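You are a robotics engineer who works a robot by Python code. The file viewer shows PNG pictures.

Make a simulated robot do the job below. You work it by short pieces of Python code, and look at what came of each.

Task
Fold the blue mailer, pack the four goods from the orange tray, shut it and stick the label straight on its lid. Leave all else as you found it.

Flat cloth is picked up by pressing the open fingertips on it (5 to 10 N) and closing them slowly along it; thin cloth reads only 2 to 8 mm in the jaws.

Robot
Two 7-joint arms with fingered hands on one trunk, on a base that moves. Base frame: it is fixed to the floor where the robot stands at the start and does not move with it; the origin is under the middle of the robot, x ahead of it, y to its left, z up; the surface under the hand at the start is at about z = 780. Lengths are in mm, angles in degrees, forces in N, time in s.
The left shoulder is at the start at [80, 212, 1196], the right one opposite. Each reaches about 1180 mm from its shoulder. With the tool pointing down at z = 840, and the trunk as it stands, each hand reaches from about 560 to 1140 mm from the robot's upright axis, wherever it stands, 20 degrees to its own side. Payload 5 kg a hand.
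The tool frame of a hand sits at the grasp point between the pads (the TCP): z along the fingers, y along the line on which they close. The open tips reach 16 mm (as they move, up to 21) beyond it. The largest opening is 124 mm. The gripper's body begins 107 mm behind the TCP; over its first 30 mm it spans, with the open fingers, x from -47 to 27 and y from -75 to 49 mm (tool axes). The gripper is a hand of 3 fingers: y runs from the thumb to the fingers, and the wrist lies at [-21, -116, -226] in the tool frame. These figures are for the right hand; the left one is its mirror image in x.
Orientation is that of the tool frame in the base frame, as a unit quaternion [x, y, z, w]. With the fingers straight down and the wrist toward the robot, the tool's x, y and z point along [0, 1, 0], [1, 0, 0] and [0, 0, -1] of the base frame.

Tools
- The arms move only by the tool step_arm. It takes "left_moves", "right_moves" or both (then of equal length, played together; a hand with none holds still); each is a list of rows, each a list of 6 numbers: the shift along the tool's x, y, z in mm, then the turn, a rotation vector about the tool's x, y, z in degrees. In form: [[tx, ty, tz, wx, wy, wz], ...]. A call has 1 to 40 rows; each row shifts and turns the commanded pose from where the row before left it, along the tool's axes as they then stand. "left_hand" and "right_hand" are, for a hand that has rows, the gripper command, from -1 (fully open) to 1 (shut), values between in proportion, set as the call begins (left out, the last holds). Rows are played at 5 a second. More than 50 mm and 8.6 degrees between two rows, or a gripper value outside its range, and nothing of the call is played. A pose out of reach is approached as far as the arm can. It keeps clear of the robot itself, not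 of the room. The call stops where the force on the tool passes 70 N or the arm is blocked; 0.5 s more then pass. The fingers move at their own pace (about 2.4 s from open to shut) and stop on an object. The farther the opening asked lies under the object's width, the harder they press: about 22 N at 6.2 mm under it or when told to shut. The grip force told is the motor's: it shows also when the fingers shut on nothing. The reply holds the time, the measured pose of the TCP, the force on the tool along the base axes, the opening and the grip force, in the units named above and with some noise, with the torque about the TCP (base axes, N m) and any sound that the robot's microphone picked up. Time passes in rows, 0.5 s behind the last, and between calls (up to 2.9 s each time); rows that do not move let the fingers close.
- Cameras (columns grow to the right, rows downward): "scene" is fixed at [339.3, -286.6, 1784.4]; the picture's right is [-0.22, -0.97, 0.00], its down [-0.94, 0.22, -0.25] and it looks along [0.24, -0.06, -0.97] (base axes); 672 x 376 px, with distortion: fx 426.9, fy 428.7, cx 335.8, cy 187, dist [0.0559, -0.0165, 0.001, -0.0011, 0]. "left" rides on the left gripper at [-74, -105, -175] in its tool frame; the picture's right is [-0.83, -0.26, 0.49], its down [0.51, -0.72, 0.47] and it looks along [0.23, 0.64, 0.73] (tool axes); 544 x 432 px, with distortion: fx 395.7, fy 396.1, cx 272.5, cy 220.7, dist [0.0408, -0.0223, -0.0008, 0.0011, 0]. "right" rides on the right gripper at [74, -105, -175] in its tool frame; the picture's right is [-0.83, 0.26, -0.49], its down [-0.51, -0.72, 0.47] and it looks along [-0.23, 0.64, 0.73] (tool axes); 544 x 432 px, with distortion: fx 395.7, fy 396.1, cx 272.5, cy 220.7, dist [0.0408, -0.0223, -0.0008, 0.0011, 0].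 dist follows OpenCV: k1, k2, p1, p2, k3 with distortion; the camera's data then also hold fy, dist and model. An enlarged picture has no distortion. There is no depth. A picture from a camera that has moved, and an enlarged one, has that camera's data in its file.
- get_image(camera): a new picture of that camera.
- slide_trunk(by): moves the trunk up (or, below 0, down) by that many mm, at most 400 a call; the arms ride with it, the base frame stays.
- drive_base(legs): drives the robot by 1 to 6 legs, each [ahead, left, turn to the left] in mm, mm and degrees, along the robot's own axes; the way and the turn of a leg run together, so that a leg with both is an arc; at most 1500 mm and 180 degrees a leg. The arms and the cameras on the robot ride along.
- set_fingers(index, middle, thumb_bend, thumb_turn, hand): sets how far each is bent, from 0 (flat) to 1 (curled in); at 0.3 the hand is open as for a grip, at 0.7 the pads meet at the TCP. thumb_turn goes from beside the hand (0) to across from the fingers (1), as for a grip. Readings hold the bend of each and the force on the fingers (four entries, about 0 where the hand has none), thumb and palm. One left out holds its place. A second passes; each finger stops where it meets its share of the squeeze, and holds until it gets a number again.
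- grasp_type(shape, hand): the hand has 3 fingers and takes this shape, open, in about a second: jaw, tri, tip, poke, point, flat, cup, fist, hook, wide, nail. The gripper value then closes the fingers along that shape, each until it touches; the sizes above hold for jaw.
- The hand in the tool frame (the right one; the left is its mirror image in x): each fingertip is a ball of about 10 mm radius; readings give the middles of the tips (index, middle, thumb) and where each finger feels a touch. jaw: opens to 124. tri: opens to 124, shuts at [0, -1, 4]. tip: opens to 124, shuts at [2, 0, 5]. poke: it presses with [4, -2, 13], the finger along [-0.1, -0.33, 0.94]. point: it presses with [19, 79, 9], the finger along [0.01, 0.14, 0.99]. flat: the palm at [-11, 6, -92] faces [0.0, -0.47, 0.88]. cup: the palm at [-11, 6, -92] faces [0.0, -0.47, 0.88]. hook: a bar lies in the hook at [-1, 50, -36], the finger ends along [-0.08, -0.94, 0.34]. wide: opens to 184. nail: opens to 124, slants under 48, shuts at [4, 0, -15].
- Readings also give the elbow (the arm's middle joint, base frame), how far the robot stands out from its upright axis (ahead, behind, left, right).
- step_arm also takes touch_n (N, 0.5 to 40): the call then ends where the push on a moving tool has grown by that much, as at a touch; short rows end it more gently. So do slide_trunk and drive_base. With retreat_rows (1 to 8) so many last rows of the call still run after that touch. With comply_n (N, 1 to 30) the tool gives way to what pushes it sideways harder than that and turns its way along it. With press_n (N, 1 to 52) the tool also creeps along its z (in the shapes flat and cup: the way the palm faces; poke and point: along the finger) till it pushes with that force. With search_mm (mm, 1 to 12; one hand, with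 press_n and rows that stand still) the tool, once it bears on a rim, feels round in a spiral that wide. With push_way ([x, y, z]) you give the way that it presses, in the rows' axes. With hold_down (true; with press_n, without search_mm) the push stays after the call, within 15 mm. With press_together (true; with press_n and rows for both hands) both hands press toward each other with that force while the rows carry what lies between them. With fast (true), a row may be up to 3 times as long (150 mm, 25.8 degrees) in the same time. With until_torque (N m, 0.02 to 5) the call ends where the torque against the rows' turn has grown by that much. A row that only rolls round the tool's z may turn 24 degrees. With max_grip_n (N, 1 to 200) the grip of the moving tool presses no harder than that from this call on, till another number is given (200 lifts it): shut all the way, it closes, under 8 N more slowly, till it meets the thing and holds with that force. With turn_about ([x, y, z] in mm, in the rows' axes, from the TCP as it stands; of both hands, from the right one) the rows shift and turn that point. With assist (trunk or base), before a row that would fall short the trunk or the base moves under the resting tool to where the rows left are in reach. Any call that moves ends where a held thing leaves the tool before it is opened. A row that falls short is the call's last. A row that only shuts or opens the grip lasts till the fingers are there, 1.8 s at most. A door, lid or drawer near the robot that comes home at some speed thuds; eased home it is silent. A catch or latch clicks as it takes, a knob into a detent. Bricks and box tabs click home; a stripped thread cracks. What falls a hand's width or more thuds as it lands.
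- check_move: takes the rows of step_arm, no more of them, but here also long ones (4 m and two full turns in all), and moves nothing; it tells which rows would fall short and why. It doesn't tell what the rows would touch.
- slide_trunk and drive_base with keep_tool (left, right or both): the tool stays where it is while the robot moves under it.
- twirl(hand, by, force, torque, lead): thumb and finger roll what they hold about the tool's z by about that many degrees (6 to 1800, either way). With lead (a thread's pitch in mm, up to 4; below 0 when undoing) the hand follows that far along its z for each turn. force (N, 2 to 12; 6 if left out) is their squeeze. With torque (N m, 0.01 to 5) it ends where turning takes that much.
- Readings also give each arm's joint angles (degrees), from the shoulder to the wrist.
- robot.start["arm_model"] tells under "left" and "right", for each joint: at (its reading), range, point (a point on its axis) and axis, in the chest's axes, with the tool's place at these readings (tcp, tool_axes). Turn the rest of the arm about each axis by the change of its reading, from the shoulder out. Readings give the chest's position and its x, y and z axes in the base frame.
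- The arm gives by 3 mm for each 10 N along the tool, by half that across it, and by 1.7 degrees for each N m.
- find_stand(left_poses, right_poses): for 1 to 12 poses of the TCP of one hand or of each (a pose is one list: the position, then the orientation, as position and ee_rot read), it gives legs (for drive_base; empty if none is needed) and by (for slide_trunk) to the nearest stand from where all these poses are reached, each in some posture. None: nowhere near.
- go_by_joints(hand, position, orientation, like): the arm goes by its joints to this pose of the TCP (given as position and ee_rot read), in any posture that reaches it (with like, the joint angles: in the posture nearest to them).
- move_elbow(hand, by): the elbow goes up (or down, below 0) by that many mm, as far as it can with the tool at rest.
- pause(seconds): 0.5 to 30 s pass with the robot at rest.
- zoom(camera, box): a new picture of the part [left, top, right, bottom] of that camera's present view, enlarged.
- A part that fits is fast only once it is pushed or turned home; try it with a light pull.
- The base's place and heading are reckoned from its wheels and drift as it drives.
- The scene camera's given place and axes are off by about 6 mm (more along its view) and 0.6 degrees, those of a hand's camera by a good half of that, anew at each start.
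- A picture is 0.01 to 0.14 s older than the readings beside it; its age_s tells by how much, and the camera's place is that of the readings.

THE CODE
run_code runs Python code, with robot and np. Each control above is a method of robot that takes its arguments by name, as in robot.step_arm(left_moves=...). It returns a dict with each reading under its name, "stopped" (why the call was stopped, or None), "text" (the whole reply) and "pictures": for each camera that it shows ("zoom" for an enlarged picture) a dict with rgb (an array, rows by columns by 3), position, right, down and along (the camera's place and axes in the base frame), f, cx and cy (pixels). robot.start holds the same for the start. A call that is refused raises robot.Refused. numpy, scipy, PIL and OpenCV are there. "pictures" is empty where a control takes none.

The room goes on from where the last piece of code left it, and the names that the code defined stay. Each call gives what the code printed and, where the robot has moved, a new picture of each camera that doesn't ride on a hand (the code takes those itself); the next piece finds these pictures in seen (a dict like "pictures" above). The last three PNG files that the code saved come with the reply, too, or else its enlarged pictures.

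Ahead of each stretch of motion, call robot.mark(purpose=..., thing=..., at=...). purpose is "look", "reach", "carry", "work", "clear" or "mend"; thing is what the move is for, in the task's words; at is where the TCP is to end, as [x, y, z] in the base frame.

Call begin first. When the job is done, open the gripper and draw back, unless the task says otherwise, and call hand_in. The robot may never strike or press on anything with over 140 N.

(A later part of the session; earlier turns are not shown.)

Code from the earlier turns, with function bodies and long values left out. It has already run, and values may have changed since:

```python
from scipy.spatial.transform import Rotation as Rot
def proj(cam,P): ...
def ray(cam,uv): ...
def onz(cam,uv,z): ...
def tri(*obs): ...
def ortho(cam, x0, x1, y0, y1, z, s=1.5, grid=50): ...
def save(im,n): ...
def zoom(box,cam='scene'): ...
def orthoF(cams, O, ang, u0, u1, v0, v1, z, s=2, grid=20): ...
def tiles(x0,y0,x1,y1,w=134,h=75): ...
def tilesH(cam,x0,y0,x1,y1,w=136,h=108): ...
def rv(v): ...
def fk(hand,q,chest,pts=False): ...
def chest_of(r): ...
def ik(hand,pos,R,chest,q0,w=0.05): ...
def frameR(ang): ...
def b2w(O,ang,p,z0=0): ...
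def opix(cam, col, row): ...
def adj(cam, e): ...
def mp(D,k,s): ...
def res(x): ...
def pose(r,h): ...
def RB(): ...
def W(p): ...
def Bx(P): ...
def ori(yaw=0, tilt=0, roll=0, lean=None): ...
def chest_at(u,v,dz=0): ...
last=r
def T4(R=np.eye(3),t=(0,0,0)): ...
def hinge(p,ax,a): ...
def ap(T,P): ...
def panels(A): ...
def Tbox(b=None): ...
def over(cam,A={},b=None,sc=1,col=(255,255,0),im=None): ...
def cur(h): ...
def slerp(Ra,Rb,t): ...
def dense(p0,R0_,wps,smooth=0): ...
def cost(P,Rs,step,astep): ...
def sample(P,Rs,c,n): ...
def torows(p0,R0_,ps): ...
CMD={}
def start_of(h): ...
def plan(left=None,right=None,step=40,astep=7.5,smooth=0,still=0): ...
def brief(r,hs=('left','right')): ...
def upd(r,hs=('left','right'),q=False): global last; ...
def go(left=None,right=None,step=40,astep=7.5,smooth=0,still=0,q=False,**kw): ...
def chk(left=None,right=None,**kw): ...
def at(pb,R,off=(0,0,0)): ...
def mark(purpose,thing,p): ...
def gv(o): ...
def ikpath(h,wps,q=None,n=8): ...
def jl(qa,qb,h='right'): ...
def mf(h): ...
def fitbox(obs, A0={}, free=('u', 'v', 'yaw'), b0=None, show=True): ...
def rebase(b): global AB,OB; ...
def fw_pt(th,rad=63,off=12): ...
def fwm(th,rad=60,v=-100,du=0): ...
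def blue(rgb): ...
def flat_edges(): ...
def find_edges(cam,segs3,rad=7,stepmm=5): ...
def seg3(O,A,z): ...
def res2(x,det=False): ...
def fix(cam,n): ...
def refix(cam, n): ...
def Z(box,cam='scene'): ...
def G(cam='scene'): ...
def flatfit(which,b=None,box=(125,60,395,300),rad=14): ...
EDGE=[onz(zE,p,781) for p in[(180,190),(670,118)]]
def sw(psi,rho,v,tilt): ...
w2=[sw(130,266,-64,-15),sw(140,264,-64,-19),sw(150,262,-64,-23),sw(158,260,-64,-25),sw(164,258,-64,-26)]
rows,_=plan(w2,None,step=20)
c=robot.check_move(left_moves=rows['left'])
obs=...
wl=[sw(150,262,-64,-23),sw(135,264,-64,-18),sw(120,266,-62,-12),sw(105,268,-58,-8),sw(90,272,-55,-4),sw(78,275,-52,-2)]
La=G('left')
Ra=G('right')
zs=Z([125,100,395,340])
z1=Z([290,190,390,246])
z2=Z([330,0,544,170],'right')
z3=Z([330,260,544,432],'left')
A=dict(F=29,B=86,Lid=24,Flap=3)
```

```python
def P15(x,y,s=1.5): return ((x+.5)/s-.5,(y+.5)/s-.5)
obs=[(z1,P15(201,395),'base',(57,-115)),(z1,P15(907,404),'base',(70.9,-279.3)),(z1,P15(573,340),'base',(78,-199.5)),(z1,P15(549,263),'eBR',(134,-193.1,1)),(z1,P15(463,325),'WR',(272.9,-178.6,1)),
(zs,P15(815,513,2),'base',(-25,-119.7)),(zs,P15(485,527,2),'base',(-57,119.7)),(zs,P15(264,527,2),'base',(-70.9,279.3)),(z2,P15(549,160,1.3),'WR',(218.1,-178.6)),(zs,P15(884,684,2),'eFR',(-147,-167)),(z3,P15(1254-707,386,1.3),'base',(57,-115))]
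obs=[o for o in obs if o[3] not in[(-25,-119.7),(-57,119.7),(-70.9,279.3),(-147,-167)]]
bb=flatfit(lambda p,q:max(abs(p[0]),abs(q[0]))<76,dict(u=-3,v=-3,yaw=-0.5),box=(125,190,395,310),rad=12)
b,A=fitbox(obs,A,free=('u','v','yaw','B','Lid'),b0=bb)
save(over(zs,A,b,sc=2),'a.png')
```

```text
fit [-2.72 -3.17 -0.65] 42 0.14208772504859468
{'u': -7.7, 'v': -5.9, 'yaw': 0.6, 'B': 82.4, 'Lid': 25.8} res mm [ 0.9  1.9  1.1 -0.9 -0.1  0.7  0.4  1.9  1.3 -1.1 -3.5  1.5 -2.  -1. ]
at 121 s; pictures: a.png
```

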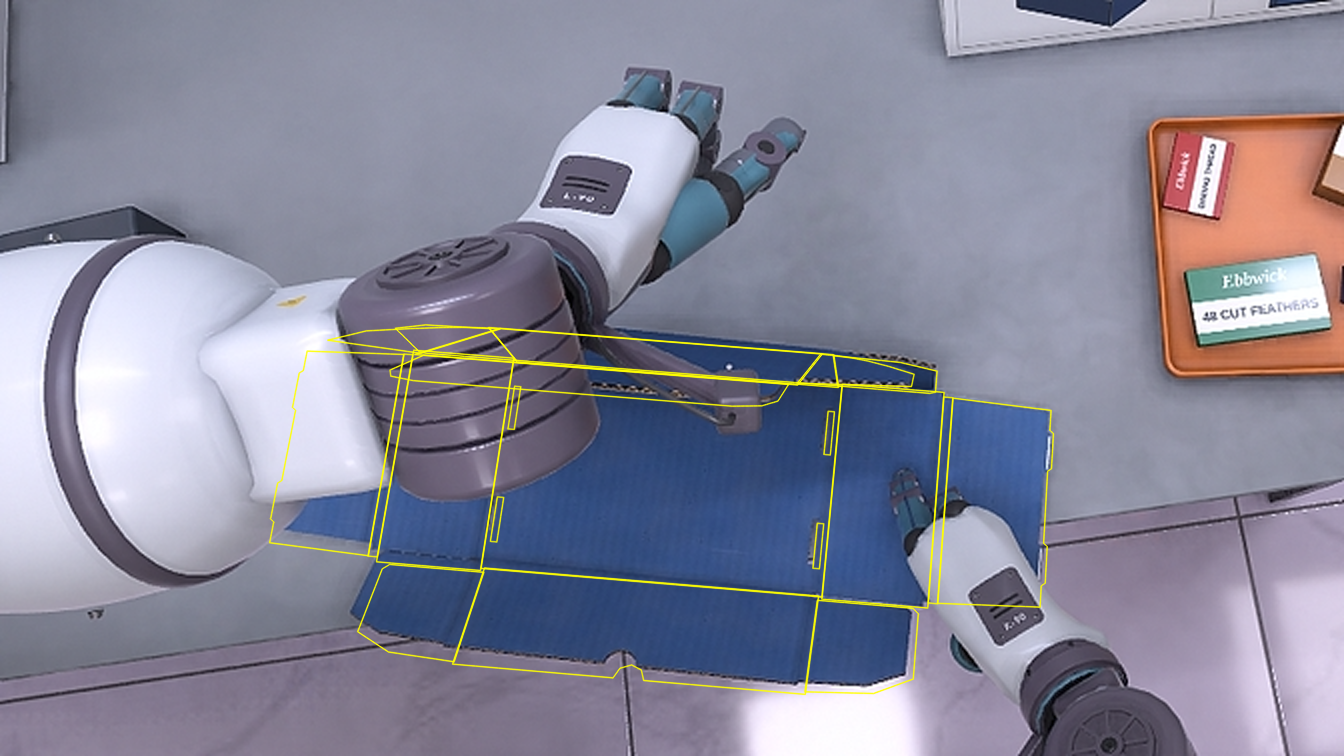

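```python
b,A=fitbox(obs,A,free=('B','Lid'),b0=bb);rebase(bb);ANG=dict(F=29,B=A['B'],Lid=A['Lid'],Flap=3)
TLT=np.array([0,-13.1,3.7])
RLh=ori(-90,20,lean=[0,-17,0])
w1=[at([85,-20,315],ori(-8,0)),at([-50,70,320],ori(-35,10))]
w2=[at([-45,75,170],ori(-75,18,lean=[0,-10,0])),at([10,50,60],RLh,TLT),at([27,45,28],RLh,TLT)]
chk(w1+w2,None,smooth=25);ikpath('left',w1+w2,n=8)
```

```text
{'B': 82.9, 'Lid': 25.4} res mm [-0.3 -0.8 -0.1 -0.  -1.  -0.1 -0.5  1.4 -0.3 -1.4 -4.5  0.4 -5.6 -3.2]
box at [ 491.23 -120.75] -18.61191689155689
every row is in reach
left fingertips at the last pose, as now bent (base frame): [[495.0, -121.0, 846.0], [518.0, -135.0, 847.0], [438.0, -107.0, 865.0]]
[ 76. -14. 315.] [124.  33. -79. 108.  62. -86.  66.] 0.0 elbow [-164.  442.  448.] d 602.0
[ 12.  29. 318.] [122.  44. -76. 121.  64. -78.  58.] 0.0 elbow [-214.  521.  434.] d 516.0
[-50.  70. 319.] [120.  56. -74. 132.  67. -68.  47.] 0.0 elbow [-281.  592.  422.] d 444.0
[-48.  72. 268.] [113.  61. -76. 131.  67. -53.  30.] 0.0 elbow [-310.  614.  392.] d 445.0
[-47.  73. 218.] [108.  63. -79. 129.  74. -40.   7.] 0.0 elbow [-331.  627.  370.] d 464.0
[-43.  74. 167.] [101.  63. -78. 124.  91. -33. -25.] 0.1 elbow [-338.  627.  341.] d 499.0
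[-10.  51. 102.] [ 95.  56. -76. 114. 101. -34. -49.] 0.1 elbow [-308.  594.  295.] d 561.0
[25. 34. 36.] [ 89.  50. -75. 104. 106. -36. -65.] 0.0 elbow [-287.  559.  251.] d 622.0
at 124 s; pictures: scene
```

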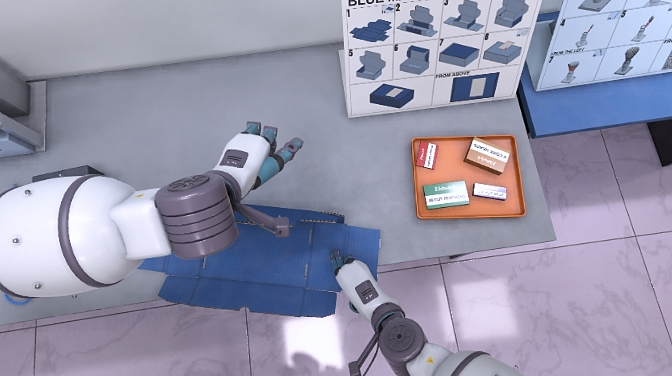

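```python
w1=[at([85,-20,320],ori(-8,0)),at([-70,80,322],ori(-48,10))]
w2=[at([-55,80,170],ori(-82,18,lean=[0,-12,0])),at([10,50,60],RLh,TLT),at([27,45,28],RLh,TLT)]
mark('reach','blue mailer, hold its floor down',w2[-1][0])
go(w1,smooth=25,q=True)
upd(robot.grasp_type(shape='jaw',hand='left'),q=True)
go(w2,smooth=25,step=26,left_hand=gv(4))
go([at([27,45,8],RLh,TLT)],step=4,touch_n=3)
print(last['left_joint angles'],Bx(last['left_elbow']))
La=G('left');Ra=G('right');save(np.hstack([over(La,ANG),over(Ra,ANG)]),'a.png')
zs=Z([125,130,395,340]);save(over(zs,ANG,sc=2),'b.png')
```

```text
t=131.6 stop=None
 L tcp [24.6 33.9 35.5] F [-0.1 -0.3  0.6] open 69.9 grip 0.0 ff [0.0, 0.1, 0.1, 0.1, 0.0, 0.1] tips [[11.8, -29.2, 49.2], [38.4, 6.4, 44.5], [29.0, 69.8, 19.2]]
  right_still pressing with: 14
  right_touch: [[-0.3, 61.9, 11.4], None, None]
  left joints allow a turn about the tool's z of: [160.0, -20.0]
t=133.5 stop=stopped in row 4 (left hand): the force on the tool changed by as much as was asked; the commanded pose now lies on the row's line, as far along as the tool got
 L tcp [24.7 33.9 29.5] F [-0.9  0.2 -0.3] open 46.2 grip 0.1 ff [0.0, 0.0, 0.0, 0.0, 0.1, 0.0] tips [[12.0, -29.2, 43.1], [40.2, 21.0, 33.0], [28.7, 55.6, 17.8]]
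  right_still pressing with: 14
  right_touch: [[1.0, 63.1, 11.4], None, None]
  left joints allow a turn about the tool's z of: [160.0, -20.0]
  stopped in row 4 (left hand): the force on the tool changed by as much as was asked; the commanded pose now lies on the row's line, as far along as the tool got
[88.8, 49.9, -74.9, 103.9, 105.8, -35.8, -65.2] [-284.72  555.21  247.85]
at 137 s; pictures: scene, a.png, b.png
```

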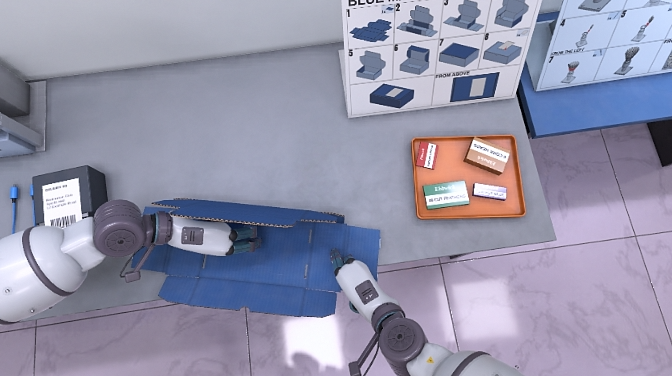

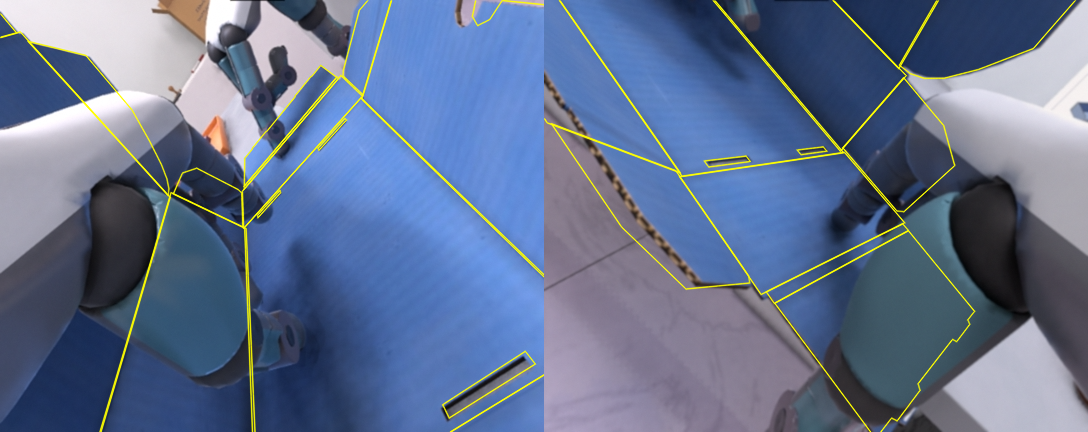

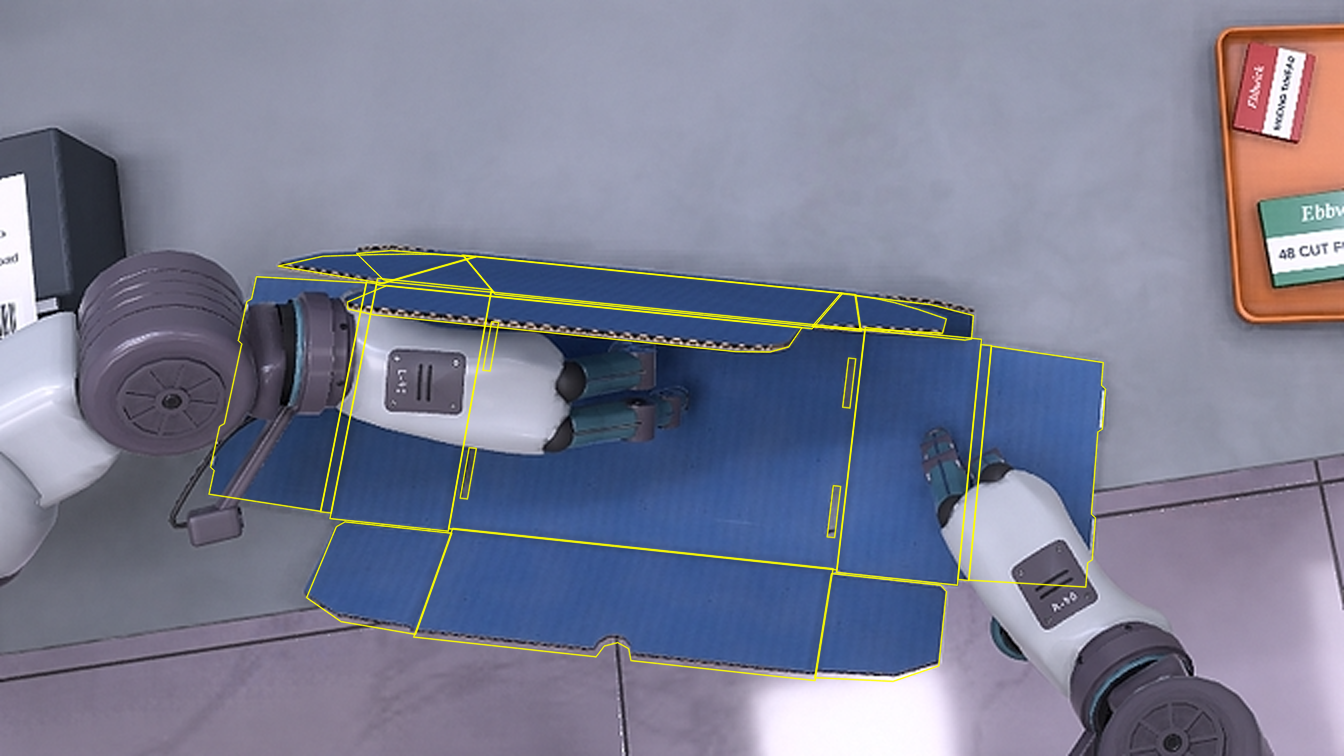

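```python
p,R=cur('left')
mark('work','blue mailer, hold its floor down',p+[0,0,-12])
go([(p+[0,0,2],R)],left_hand=gv(3),still=6);print(last['left_fingertips'],last['left_bend'])
```

```text
t=139.6 stop=None
 L tcp [23.3 34.9 31.9] F [0.1 0.1 1. ] open 4.2 grip 0.0 ff [0.1, 0.0, 0.1, 0.1, 0.1, 0.0] tips [[14.8, 22.9, 28.2], [38.4, 23.1, 36.6], [24.9, 43.4, 26.0]]
  left_mean force: [-0.25, 0.02, 0.28]
  right_mean force: [0.6, 0.56, 13.69]
  right_still pressing with: 14
  right_touch: [[0.5, 61.8, 11.6], None, None]
  left joints allow a turn about the tool's z of: [160.0, -20.0]
[[-9.2, 10.9, 5.1], [15.8, 11.1, 3.9], [-0.1, -10.1, 3.0]] [0.7, 0.7, 0.69, 1.0]
at 140 s; pictures: scene
```

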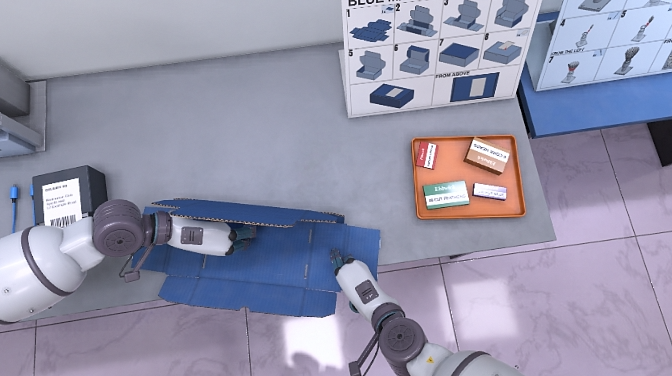

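```python
p,R=CMD['left']
go([(p+[0,0,-22],R)],step=4,still=2);print(mf('left'))
TT=np.array([1.6,-34.1,-16.0])
def fw_pt(th,rad=63,off=12,v=-78):
    t=np.radians(th);return [-76.5-rad*np.cos(t)-off*np.sin(t),v,1+rad*np.sin(t)-off*np.cos(t)]
p,R=cur('right')
w1=[(p+[0,0,45],R),at([-160,-190,60],ori(12,20),TT),at([-158,-100,40],ori(0,24),TT),at([-156,-80,16],ori(0,26),TT),at(fw_pt(25),ori(0,28),TT)]
w2=[at(fw_pt(t),ori(0,28),TT) for t in list(range(35,146,10))]
chk(None,w1,smooth=10);chk(None,w1+w2)
```

```text
!! left off by [ 0.6  1.8 10.8], 0.6 deg
t=144.2 stop=None
 L tcp [25.3 35.7 20.4] F [-1.4  4.2 21.3] open 3.7 grip 0.0 ff [0.1, 0.0, 0.1, 0.0, 21.6, 0.0] tips [[16.9, 23.7, 16.5], [40.9, 23.9, 24.2], [28.9, 43.6, 16.3]]
  left_mean force: [-0.14, 6.9, 20.94]
  left_touch: [None, None, [-2.6, -12.0, 15.6]]
  right_mean force: [1.54, -0.58, 13.68]
  right_still pressing with: 14
  right_touch: [[-0.9, 62.4, 11.4], None, None]
  left joints allow a turn about the tool's z of: [200.0, -20.0]
[-2.33  6.49 20.94]
every row is in reach
right fingertips at the last pose, as now bent (base frame): [[427.0, -183.0, 814.0], [339.0, -168.0, 838.0], [310.0, -146.0, 756.0]]
every row is in reach
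right fingertips at the last pose, as now bent (base frame): [[529.0, -217.0, 841.0], [441.0, -202.0, 866.0], [412.0, -179.0, 783.0]]
at 146 s; pictures: scene
```

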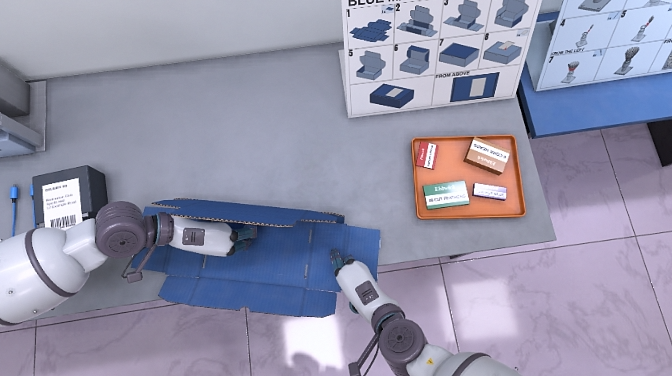

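```python
mark('reach','blue mailer, front wall',w1[-1][0])
go(right=w1,step=24,smooth=10,right_hand=gv(47));print(last['right_fingertips'])
mark('work','blue mailer, front wall',w2[-1][0])
go(right=w2,step=12,still=3);print(mf('left'),mf('right'))
for i in range(2):
    upd(robot.pause(seconds=4),q=True);print(last['clock'],mf('right'),last['right_finger forces'],Bx(last['right_position']))
La=G('left');Ra=G('right');A={**ANG,'F':143};save(np.hstack([over(La,A),over(Ra,A)]),'a.png')
zs=Z([125,130,395,340]);save(over(zs,A,sc=2),'b.png')
```

```text
!! right off by [  1.   -1.5 -10.5], 1.6 deg
t=150.2 stop=None
 R tcp [-100.1  -81.1    8.1] F [-0.7 -0.4 -0.6] open 46.1 grip 0.0 ff [0.1, 0.1, 0.0, 0.0, 0.0, 0.0] tips [[-76.8, -77.5, 35.6], [-129.3, -93.7, 57.9], [-138.2, -78.3, 8.0]]
  left_touch: [None, None, [-4.0, -15.5, 16.0]]
  right joints allow a turn about the tool's z of: [10.0, -90.0]
[[3.3, 33.1, -14.2], [-13.0, -4.0, -57.5], [2.9, -34.2, -16.9]]
  !! right off by [-0.4 -0.9 -4.6], 1.9 deg
t=153.6 stop=None
 R tcp [  5.5 -80.5  44.2] F [-7.3 -2.6 15.4] open 46.1 grip 0.1 ff [0.1, 0.0, 0.0, 0.0, 17.0, 0.0] tips [[28.9, -76.8, 71.6], [-23.5, -93.1, 94.2], [-31.7, -78.7, 44.9]]
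  left_mean force: [3.05, -1.45, 21.63]
  left_touch: [None, None, [1.7, -16.6, 17.4]]
  right_mean force: [-8.6, 1.4, 13.18]
  right_touch: [None, None, [-2.3, -24.0, -5.9]]
  right joints allow a turn about the tool's z of: [30.0, -80.0]
[ 3.35 -0.4  21.63] [-8.6  -1.42 13.18]
157.6 [-8.16 -3.17 16.7 ] [0.0, 0.1, 0.1, 0.1, 18.1, 0.0] [  4.25 -79.45  43.75]
161.6 [-10.82  -1.01  14.36] [0.0, 0.1, 0.0, 0.0, 17.9, 0.0] [  3.87 -79.26  43.25]
at 162 s; pictures: scene, a.png, b.png
```

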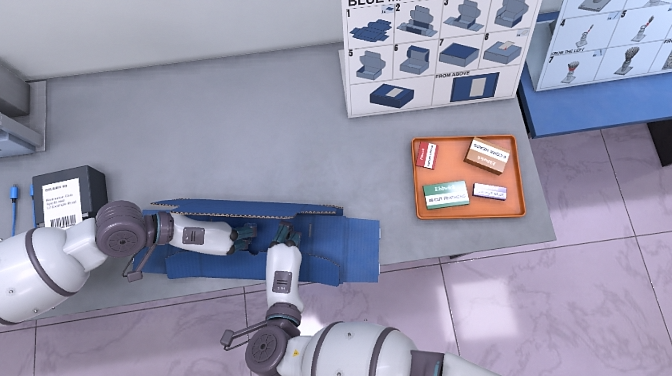

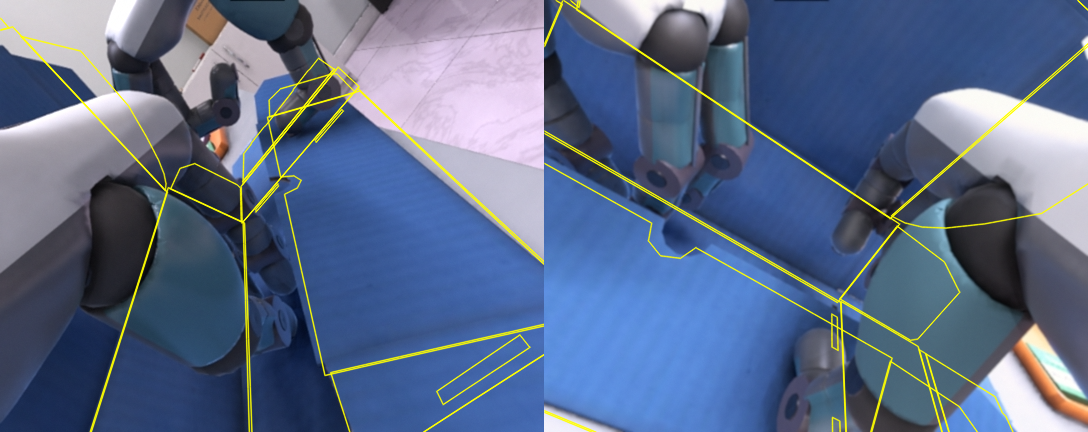

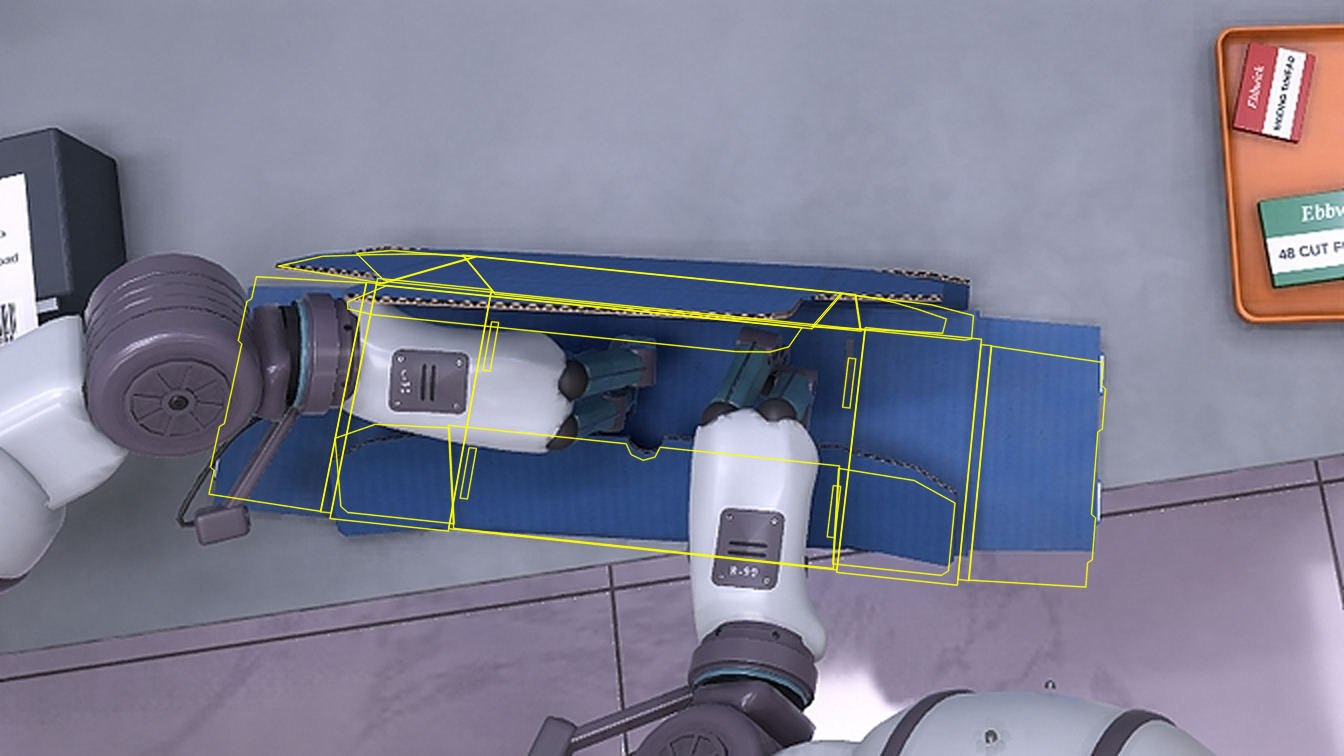

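```python
p,R=CMD['right'];CMD['right']=(p+RB()@np.array([1,-1.5,-10.5]),R)
_go=go
def go(*a,**k):
    r=_go(*a,**k)
    for h in('left','right'):
        if h in CMD and np.linalg.norm(r.get(h+'_mean force',r[h+'_contact_force']))<1.5 and max(r[h+'_finger forces'])<1.0:
            p,R=pose(r,h)
            if np.linalg.norm(p-CMD[h][0])>2 or np.linalg.norm(Rot.from_matrix(R.T@CMD[h][1]).as_rotvec(degrees=True))>1: CMD[h]=(p,R)
    return r
side=lambda p,q:max(abs(p[0]),abs(q[0]))<76
bb=flatfit(side,dict(u=0,v=0,yaw=4.5),box=(125,180,395,310),rad=14);rebase(bb)
w=[at(fw_pt(t,v=-82),ori(-4,28),TT) for t in(135,120,105,90,75,62)]
mark('clear','blue mailer, front wall',w[-1][0])
go(right=w,step=16,still=3);print(mf('left'),mf('right'))
bb=flatfit(side,box=(125,180,395,310),rad=10);rebase(bb)
La=G('left');Ra=G('right');A={**ANG,'F':80};save(np.hstack([over(La,A),over(Ra,A)]),'a.png')
zs=Z([125,150,395,320]);save(over(zs,A,sc=2),'b.png')
```

```text
fit [ 2.34 -1.12  4.33] 58 0.36331065159377496
box at [ 493.08 -122.56] -14.28114241629651
  !! right off by [1.2 1.6 0.2], 1.6 deg
t=163.8 stop=None
 R tcp [-78.  -84.6  53. ] F [ 0.5  0.9 -0.3] open 47.0 grip 0.1 ff [0.0, 0.0, 0.1, 0.0, 0.0, 0.1] tips [[-54.6, -82.4, 80.5], [-108.1, -95.0, 102.8], [-115.9, -79.3, 52.5]]
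  left_mean force: [6.67, 0.25, 23.85]
  left_touch: [None, None, [-3.1, -14.8, 16.5]]
  right_mean force: [-0.07, -0.21, 0.15]
  right joints allow a turn about the tool's z of: [40.0, -90.0]
[ 6.4   1.89 23.85] [-0.02 -0.22  0.15]
fit [ 1.47 -0.04 -0.39] 58 0.2049577281967121
box at [ 494.5  -122.96] -14.672776600538862
at 164 s; pictures: scene, a.png, b.png
```

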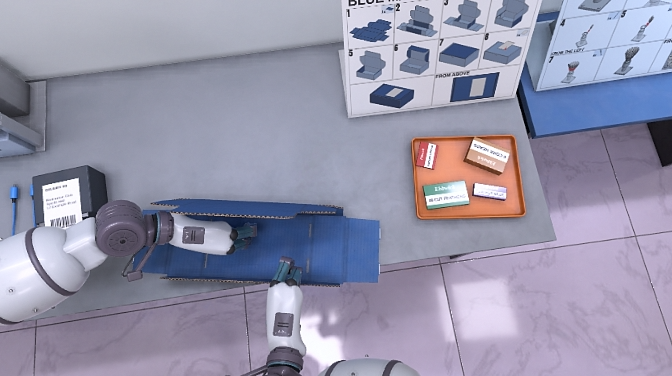

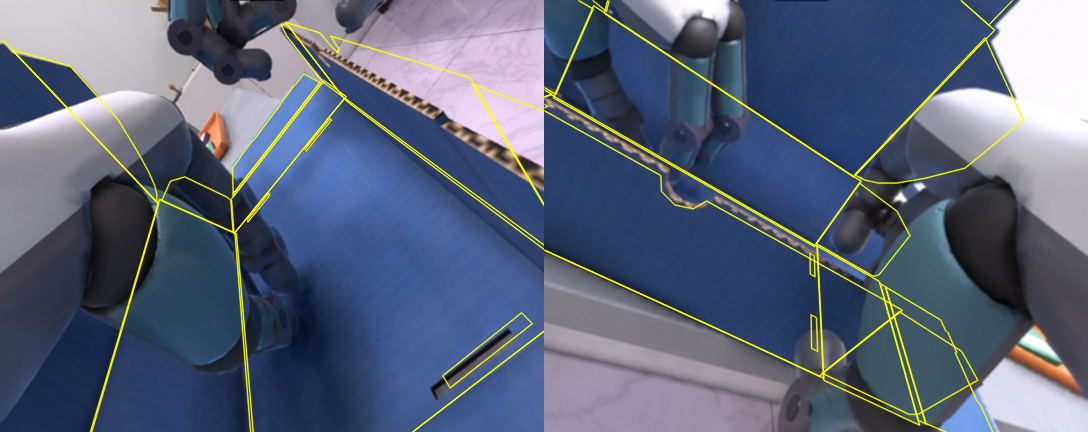

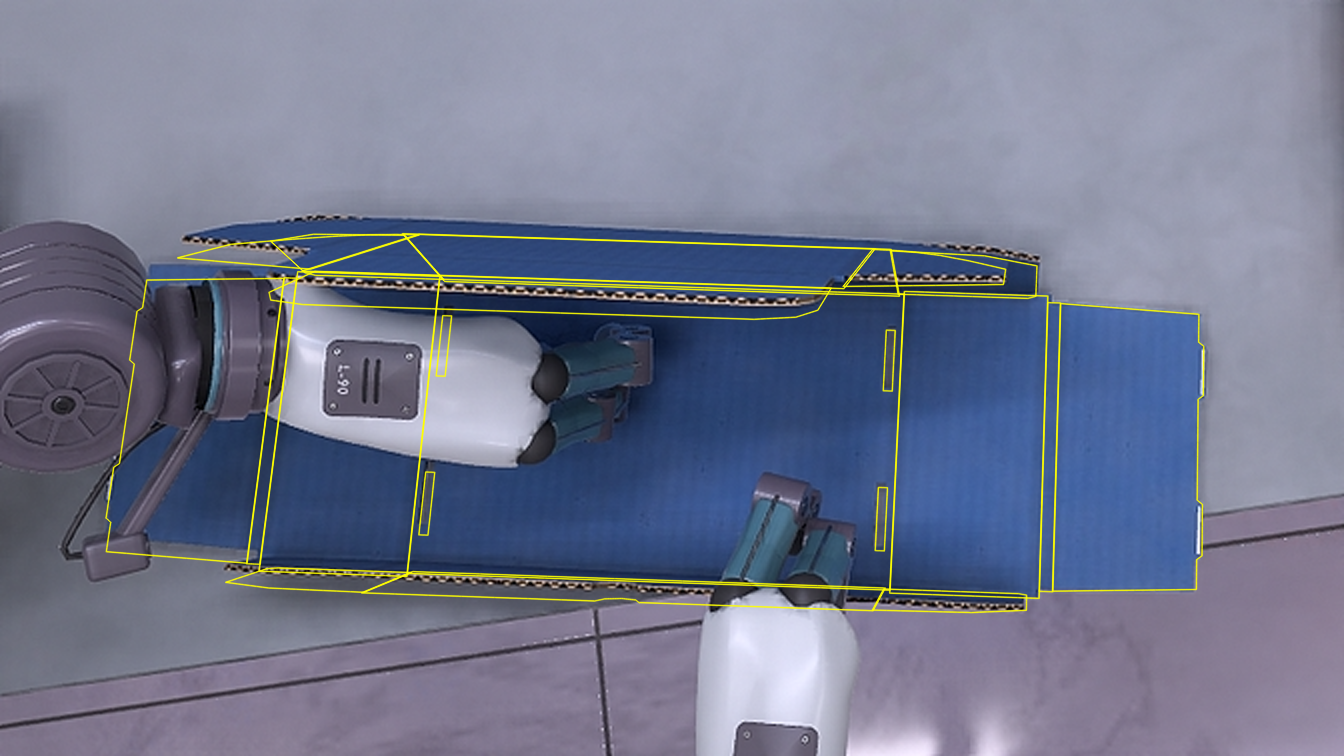

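```python
zq=[Z([130,195,242,258]),Z([130,235,242,298]),Z([280,195,392,258]),Z([280,235,392,298])]
save(np.vstack([np.hstack([zq[0]['rgb'],zq[2]['rgb']]),np.hstack([zq[1]['rgb'],zq[3]['rgb']])]),'a.png')
def pickm(x,y):
    i=(1 if y>=378 else 0)+(2 if x>=672 else 0);return zq[i],(x%672,y%378)
```

```text
at 164 s; pictures: a.png
```

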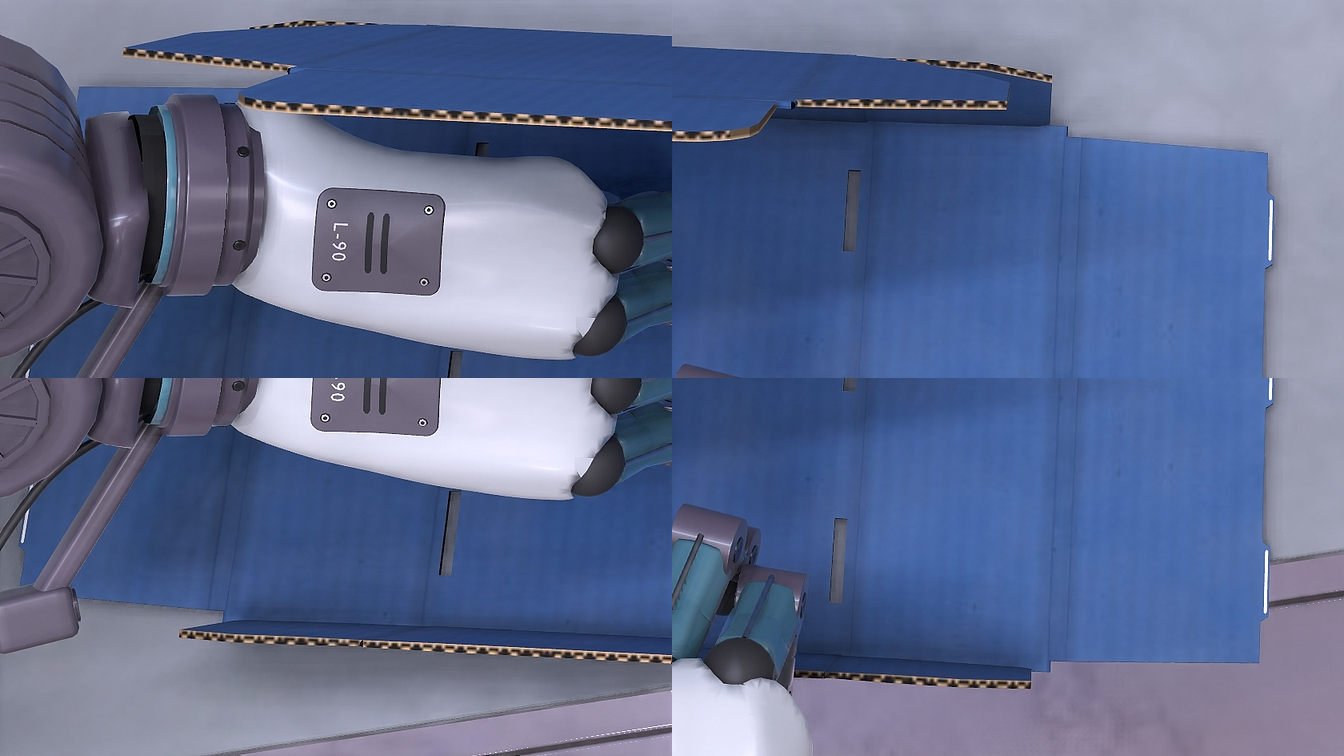

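```python
obs=[(*pickm(79,87),'base',(70.9,279.3)),(*pickm(439,575),'base',(-57,119.7)),(*pickm(490,143),'base',(57,115)),(*pickm(1268,153),'base',(70.9,-279.3)),(*pickm(1259,663),'base',(-70.9,-279.3)),(*pickm(848,170),'base',(57,-115)),(*pickm(841,602),'base',(-57,-119.7)),
(*pickm(1031,686),'eFR',(-134,-193.1,1)),(*pickm(180,633),'eFL',(-134,193.1,1)),(*pickm(361,643),'F',(-151.8,121,1)),(*pickm(1052,78),'eBR',(134,-193.1,1)),(*pickm(1007,105),'WR',(272.9,-178.6,1)),(*pickm(124,51),'WL',(272.9,178.6,1))]
b,A=fitbox(obs,dict(F=83,B=80,Lid=25),free=('u','v','yaw','F','B','Lid','eFR','eFL'));rebase(b);ANG={**A,'Flap':3}
print([Bx(p) for p in EDGE]);print(brief(last))
save(np.hstack([over(La,ANG),over(Ra,ANG)]),'a.png')
```

```text
{'u': 3.5, 'v': -0.3, 'yaw': -0.9, 'F': 83.1, 'B': 80.7, 'Lid': 28.4, 'eFR': -1.5, 'eFL': -1.1} res mm [ 0.5  0.  -0.1  0.2 -0.5 -0.6  0.   0.4  0.1 -0.2  0.4 -0.5  0.4  0.8 -0.1 -0.  -0.4 -0.   0.1  0.   0.1 -0.1 -0.2 -0.3 -0.3  0.3]
box at [ 497.83 -124.11] -15.571792666164466
[array([ -53.51, -182.73,    0.15]), array([  -9.85, -406.31,    0.15])]
t=163.8 stop=None
 L tcp [23.5 34.2 22.4] F [ 6.6  2.4 23.9] open 3.0 grip 0.0 ff [0.0, 0.0, 0.0, 0.0, 23.9, 0.0] tips [[14.5, 22.6, 18.5], [38.4, 21.5, 26.4], [26.3, 43.1, 16.9]]
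 R tcp [-81.1 -86.1  53. ] F [ 0.5  1.  -0.3] open 47.0 grip 0.1 ff [0.0, 0.0, 0.1, 0.0, 0.0, 0.1] tips [[-57.7, -83.4, 80.5], [-110.9, -97.2, 102.8], [-119.0, -81.7, 52.5]]
  left_mean force: [6.67, 0.25, 23.85]
  left_touch: [None, None, [-3.1, -14.8, 16.5]]
  right_mean force: [-0.07, -0.21, 0.15]
  right joints allow a turn about the tool's z of: [40.0, -90.0]
at 164 s; pictures: a.png
```

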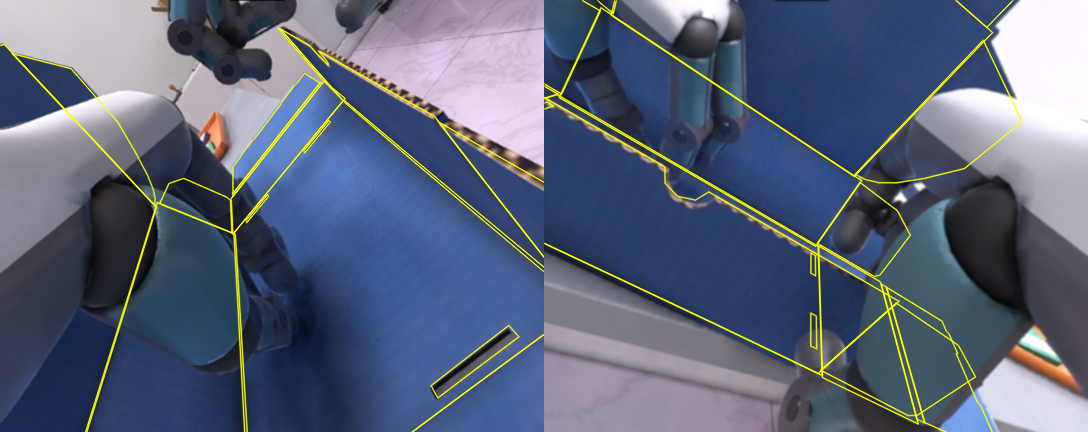

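```python
def longrows(h,wps): return torows(*start_of(h),wps)
Re=ori(0,0,lean=[30,0,0])
print((RB().T@Re).round(2))
seq=[at([-85,-100,85],ori(0,25)),at([-20,-240,90],Re),at([0,-190,40],Re),at([0,-98,35],Re),at([0,-220,60],Re),at([-60,-300,60],ori(60,20),TT),at([-58,-290,-14],ori(85,28),TT),at([-58,-266,-14],ori(85,28),TT),at([-45,-240,95],ori(90,25),TT),at([-30,-140,140],ori(90,20),TT),at([-20,-70,95],ori(90,20),TT),at([-20,-200,100],ori(90,40)),at([-20,-100,70],ori(90,30)),at([-20,-120,42],ori(90,0))]
print(robot.check_move(right_moves=longrows('right',seq))['text'])
q=np.array(last['right_joint angles']);qn=np.array([55,50,-35,120,20,-70,50.])
for p,R in seq:
    q,e=ik('right',p,R,chest_of(last),q);qn,e2=ik('right',p,R,chest_of(last),qn);print(Bx(p).round(0),q.round(0),round(e,1),'|',qn.round(0),round(e2,1))
```

```text
[[ 0.    1.   -0.  ]
 [ 0.87  0.    0.5 ]
 [ 0.5   0.   -0.87]]
every row is in reach
right fingertips at the last pose, as now bent (base frame): [[452.0, -203.0, 837.0], [457.0, -242.0, 880.0], [435.0, -267.0, 840.0]]
[ -85. -100.   85.] [-51. 135.  50. 139.   3. -80. 114.] 0.0 | [ 50.  41. -43. 139.  -3. -80.  54.] 0.0
[ -20. -240.   90.] [-23. 127.  21. 115.  21.  -6. 124.] 0.1 | [ 48.  45. -12. 115.  61. -70.  34.] 0.1
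[   0. -190.   40.] [-36. 129.  32. 113.  18. -12. 126.] 0.0 | [ 49.  39. -18. 113.  54. -68.  35.] 0.0
[ -0. -98.  35.] [-42. 136.  40. 115.  17. -21. 131.] 0.0 | [ 51.  32. -24. 115.  44. -71.  42.] 0.0
[  -0. -220.   60.] [-31. 129.  27. 112.  17.  -8. 128.] 0.0 | [ 49.  41. -14. 112.  57. -70.  33.] 0.0
[ -40. -268.   57.] [-39. 116.  39. 106.  -6.  23.  81.] 0.1 | [ 45.  40.  -4. 106.  87. -75. -47.] 0.1
[ -53. -253.  -12.] [-57. 124.  49.  88.  -0.  52.  59.] 0.0 | [ 50.  34.  -7.  88. 100. -92. -75.] 0.0
[ -53. -229.  -12.] [-57. 125.  49.  90.   0.  49.  59.] 0.0 | [ 50.  33.  -8.  90.  99. -90. -73.] 0.0
[ -43. -202.   95.] [-44. 126.  46.  95.  -5.  51.  70.] 0.0 | [ 59.  33. -11.  95. 100. -95. -63.] 0.0
[ -28. -102.  137.] [-38. 135.  45. 101.  -5.  41.  79.] 0.0 | [ 65.  28. -19. 101.  93. -93. -51.] 0.0
[-18. -32.  92.] [-44. 142.  48.  99.  -3.  35.  78.] 0.0 | [ 64.  23. -23.  99.  87. -89. -52.] 0.0
[ -20. -200.  100.] [-55. 126.  55.  87.   7.  62.  62.] 0.0 | [ 58.  27.  -5.  87. 107. -97. -68.] 0.0
[ -20. -100.   70.] [-52. 134.  51.  94.   3.  45.  66.] 0.0 | [ 58.  23. -13.  94.  95. -91. -62.] 0.0
[ -20. -120.   42.] [-39. 144.  40.  99. -26.  34.  97.] 0.1 | [ 66.  27. -26.  99.  75. -98. -53.] 0.0
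at 164 s; pictures: scene
```

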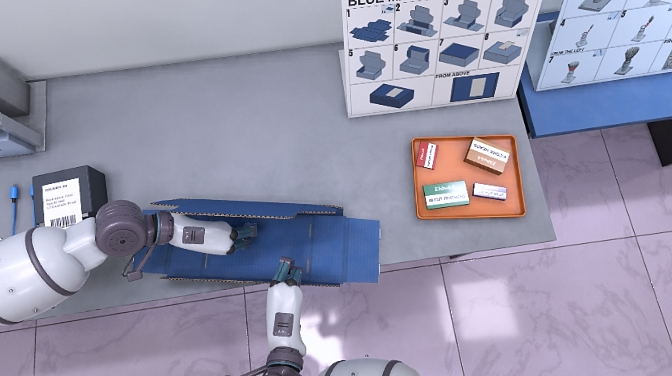

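```python
Re=ori(0,0,lean=[30,0,0]);Re5=frameR(-4)@Re
w=[at([-84,-215,60],ori(0,20,lean=[12,0,0])),at([-50,-250,55],ori(0,8,lean=[24,0,0])),at([0,-240,36],Re5)]
mark('reach','blue mailer, right ears',at([0,-172,28],Re5)[0])
go(right=w,step=32,smooth=20,q=True)
r=upd(robot.grasp_type(shape='wide',hand='right'),('right',))
r=upd(robot.pause(seconds=0.5),('right',));print(r['right_fingertips'],r['right_joint angles'])
Ra=G('right');La=G('left');save(np.hstack([over(La,ANG),over(Ra,ANG)]),'a.png')
```

```text
t=167.4 stop=None
 R tcp [  -0.7 -240.9   35.4] F [-0.3  0.3  0.4] open 176.0 grip 0.1 ff [0.1, 0.0, 0.0, 0.0, 0.1, 0.0] tips [[99.1, -248.3, 56.2], [95.6, -269.0, 42.1], [-101.7, -244.0, 49.3]]
  left_touch: [None, None, [-1.7, -15.8, 16.0]]
t=168.1 stop=None
 R tcp [  -0.8 -240.9   35.2] F [-0.4 -0.3  0.5] open 183.9 grip 0.1 ff [0.1, 0.0, 0.0, 0.0, 0.0, 0.0] tips [[99.5, -249.2, 56.5], [99.2, -270.6, 43.6], [-103.7, -243.9, 52.2]]
  left_mean force: [4.12, 0.32, 24.42]
  left_touch: [None, None, [-2.8, -16.2, 16.3]]
  right_mean force: [0.4, -0.11, 0.15]
[[9.5, 100.6, -19.0], [-15.4, 101.8, -18.4], [-0.5, -102.5, -19.8]] [-37.8, 122.6, 34.9, 112.1, 30.9, -12.7, 110.3]
at 168 s; pictures: scene, a.png
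```

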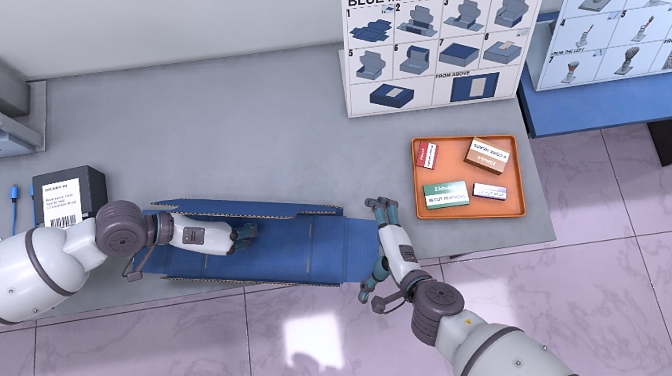

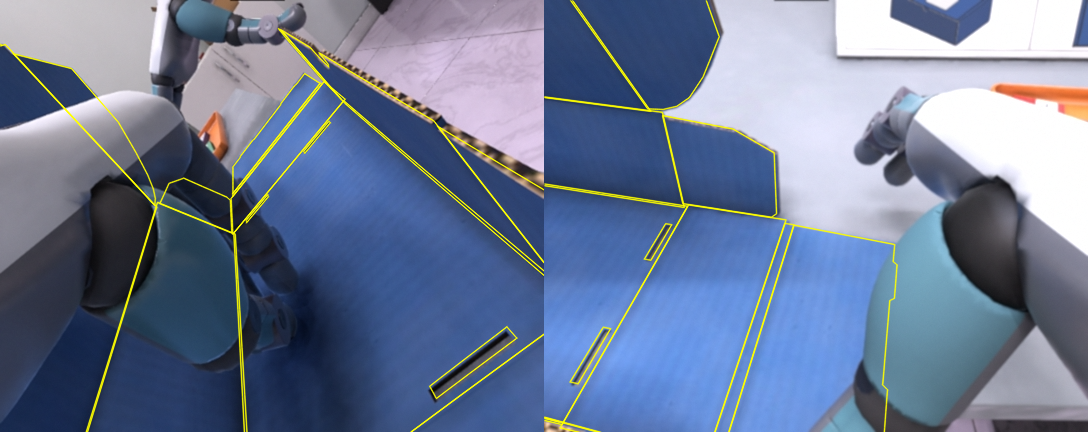

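```python
def gw(o): return float(1-2*o/184)
TJI=np.array([9,71,4.]);TJT=np.array([0,-72,2.])
def Ry(y): return frameR(y)@Re
w1=[at([104,-225,40],Ry(8),TJI),at([102,-200,39],Ry(15),TJI)]
w2=[at([100,-174,38],Ry(16),TJI),at([80,-176,38],Ry(16),TJI),at([62,-174,38],Ry(16),TJI),at([46,-165,38],Ry(16),TJI),at([38,-158,38],Ry(12),TJI),at([38,-158,38],Ry(2),TJI)]
for p,R in w1+w2: print(Bx(p+R@TJI).round(0),Bx(p+R@TJT).round(0))
rows,_=plan(None,w1+w2,step=12,astep=4);c=robot.check_move(right_moves=rows['right']);print(c['text'])
if 'fall short' not in c['text']:
    mark('reach','blue mailer, right back ear',w2[0][0])
    go(right=w1,step=9,astep=3,right_hand=gw(124));print(last['right_fingertips'])
```

```text
[ 104. -225.   40.] [ -36. -254.   37.]
[ 102. -200.   39.] [ -34. -246.   36.]
[ 100. -174.   38.] [ -35. -222.   35.]
[  80. -176.   38.] [ -55. -224.   35.]
[  62. -174.   38.] [ -73. -222.   35.]
[  46. -165.   38.] [ -89. -213.   35.]
[  38. -158.   38.] [-100. -196.   35.]
[  38. -158.   38.] [-105. -172.   35.]
every row is in reach
right fingertips at the last pose, as now bent (base frame): [[518.0, -306.0, 838.0], [514.0, -326.0, 825.0], [318.0, -266.0, 834.0]]
t=170.7 stop=None
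 R tcp [  36.6 -228.9   37. ] F [-0.4  0.8 -0.3] open 124.8 grip 0.0 ff [0.0, 0.0, 0.0, 0.0, 0.1, 0.1] tips [[102.8, -200.8, 38.5], [109.5, -221.2, 25.1], [-33.4, -245.7, 35.9]]
  left_touch: [None, None, [-2.4, -15.1, 16.0]]
  right joints allow a turn about the tool's z of: [20.0, -130.0]
[[9.6, 71.2, 3.8], [-15.7, 72.5, 4.6], [0.8, -71.9, 1.9]]
at 171 s; pictures: scene
```

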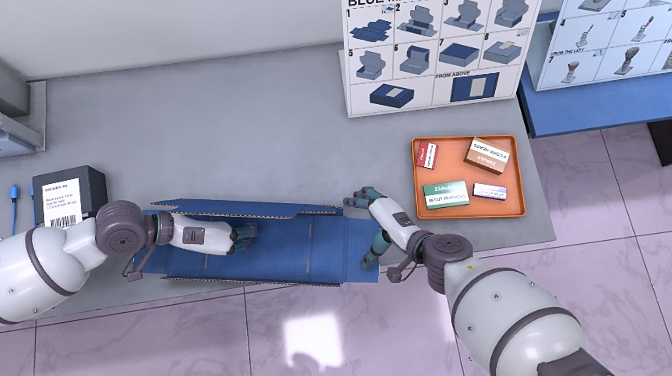

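```python
mark('work','blue mailer, right ears',w2[-1][0])
go(right=w2,step=11,astep=4,smooth=3,still=2);print(mf('left'),mf('right'))
A={**ANG,'eBR':60};Ra=G('right');La=G('left');save(np.hstack([over(La,A),over(Ra,A)]),'a.png')
save(over(Z([250,180,430,310]),A,sc=1.5),'b.png')
```

```text
t=174.2 stop=None
 R tcp [ -31.5 -171.1   37.4] F [-0.6 -1.2  1. ] open 117.3 grip 0.0 ff [1.0, 0.0, 0.1, 0.0, 0.7, 0.0] tips [[38.3, -159.1, 37.9], [41.3, -179.9, 25.6], [-104.4, -172.3, 35.6]]
  left_mean force: [3.88, 1.07, 24.26]
  left_touch: [None, None, [-2.2, -14.8, 15.7]]
  right_mean force: [-0.24, -0.99, 0.1]
  right_touch: [[15.1, 65.3, 8.1], None, [3.9, -53.7, -26.3]]
  right joints allow a turn about the tool's z of: [150.0, -360.0]
[ 3.45  2.07 24.26] [ 0.03 -1.02  0.1 ]
at 174 s; pictures: scene, a.png, b.png
```

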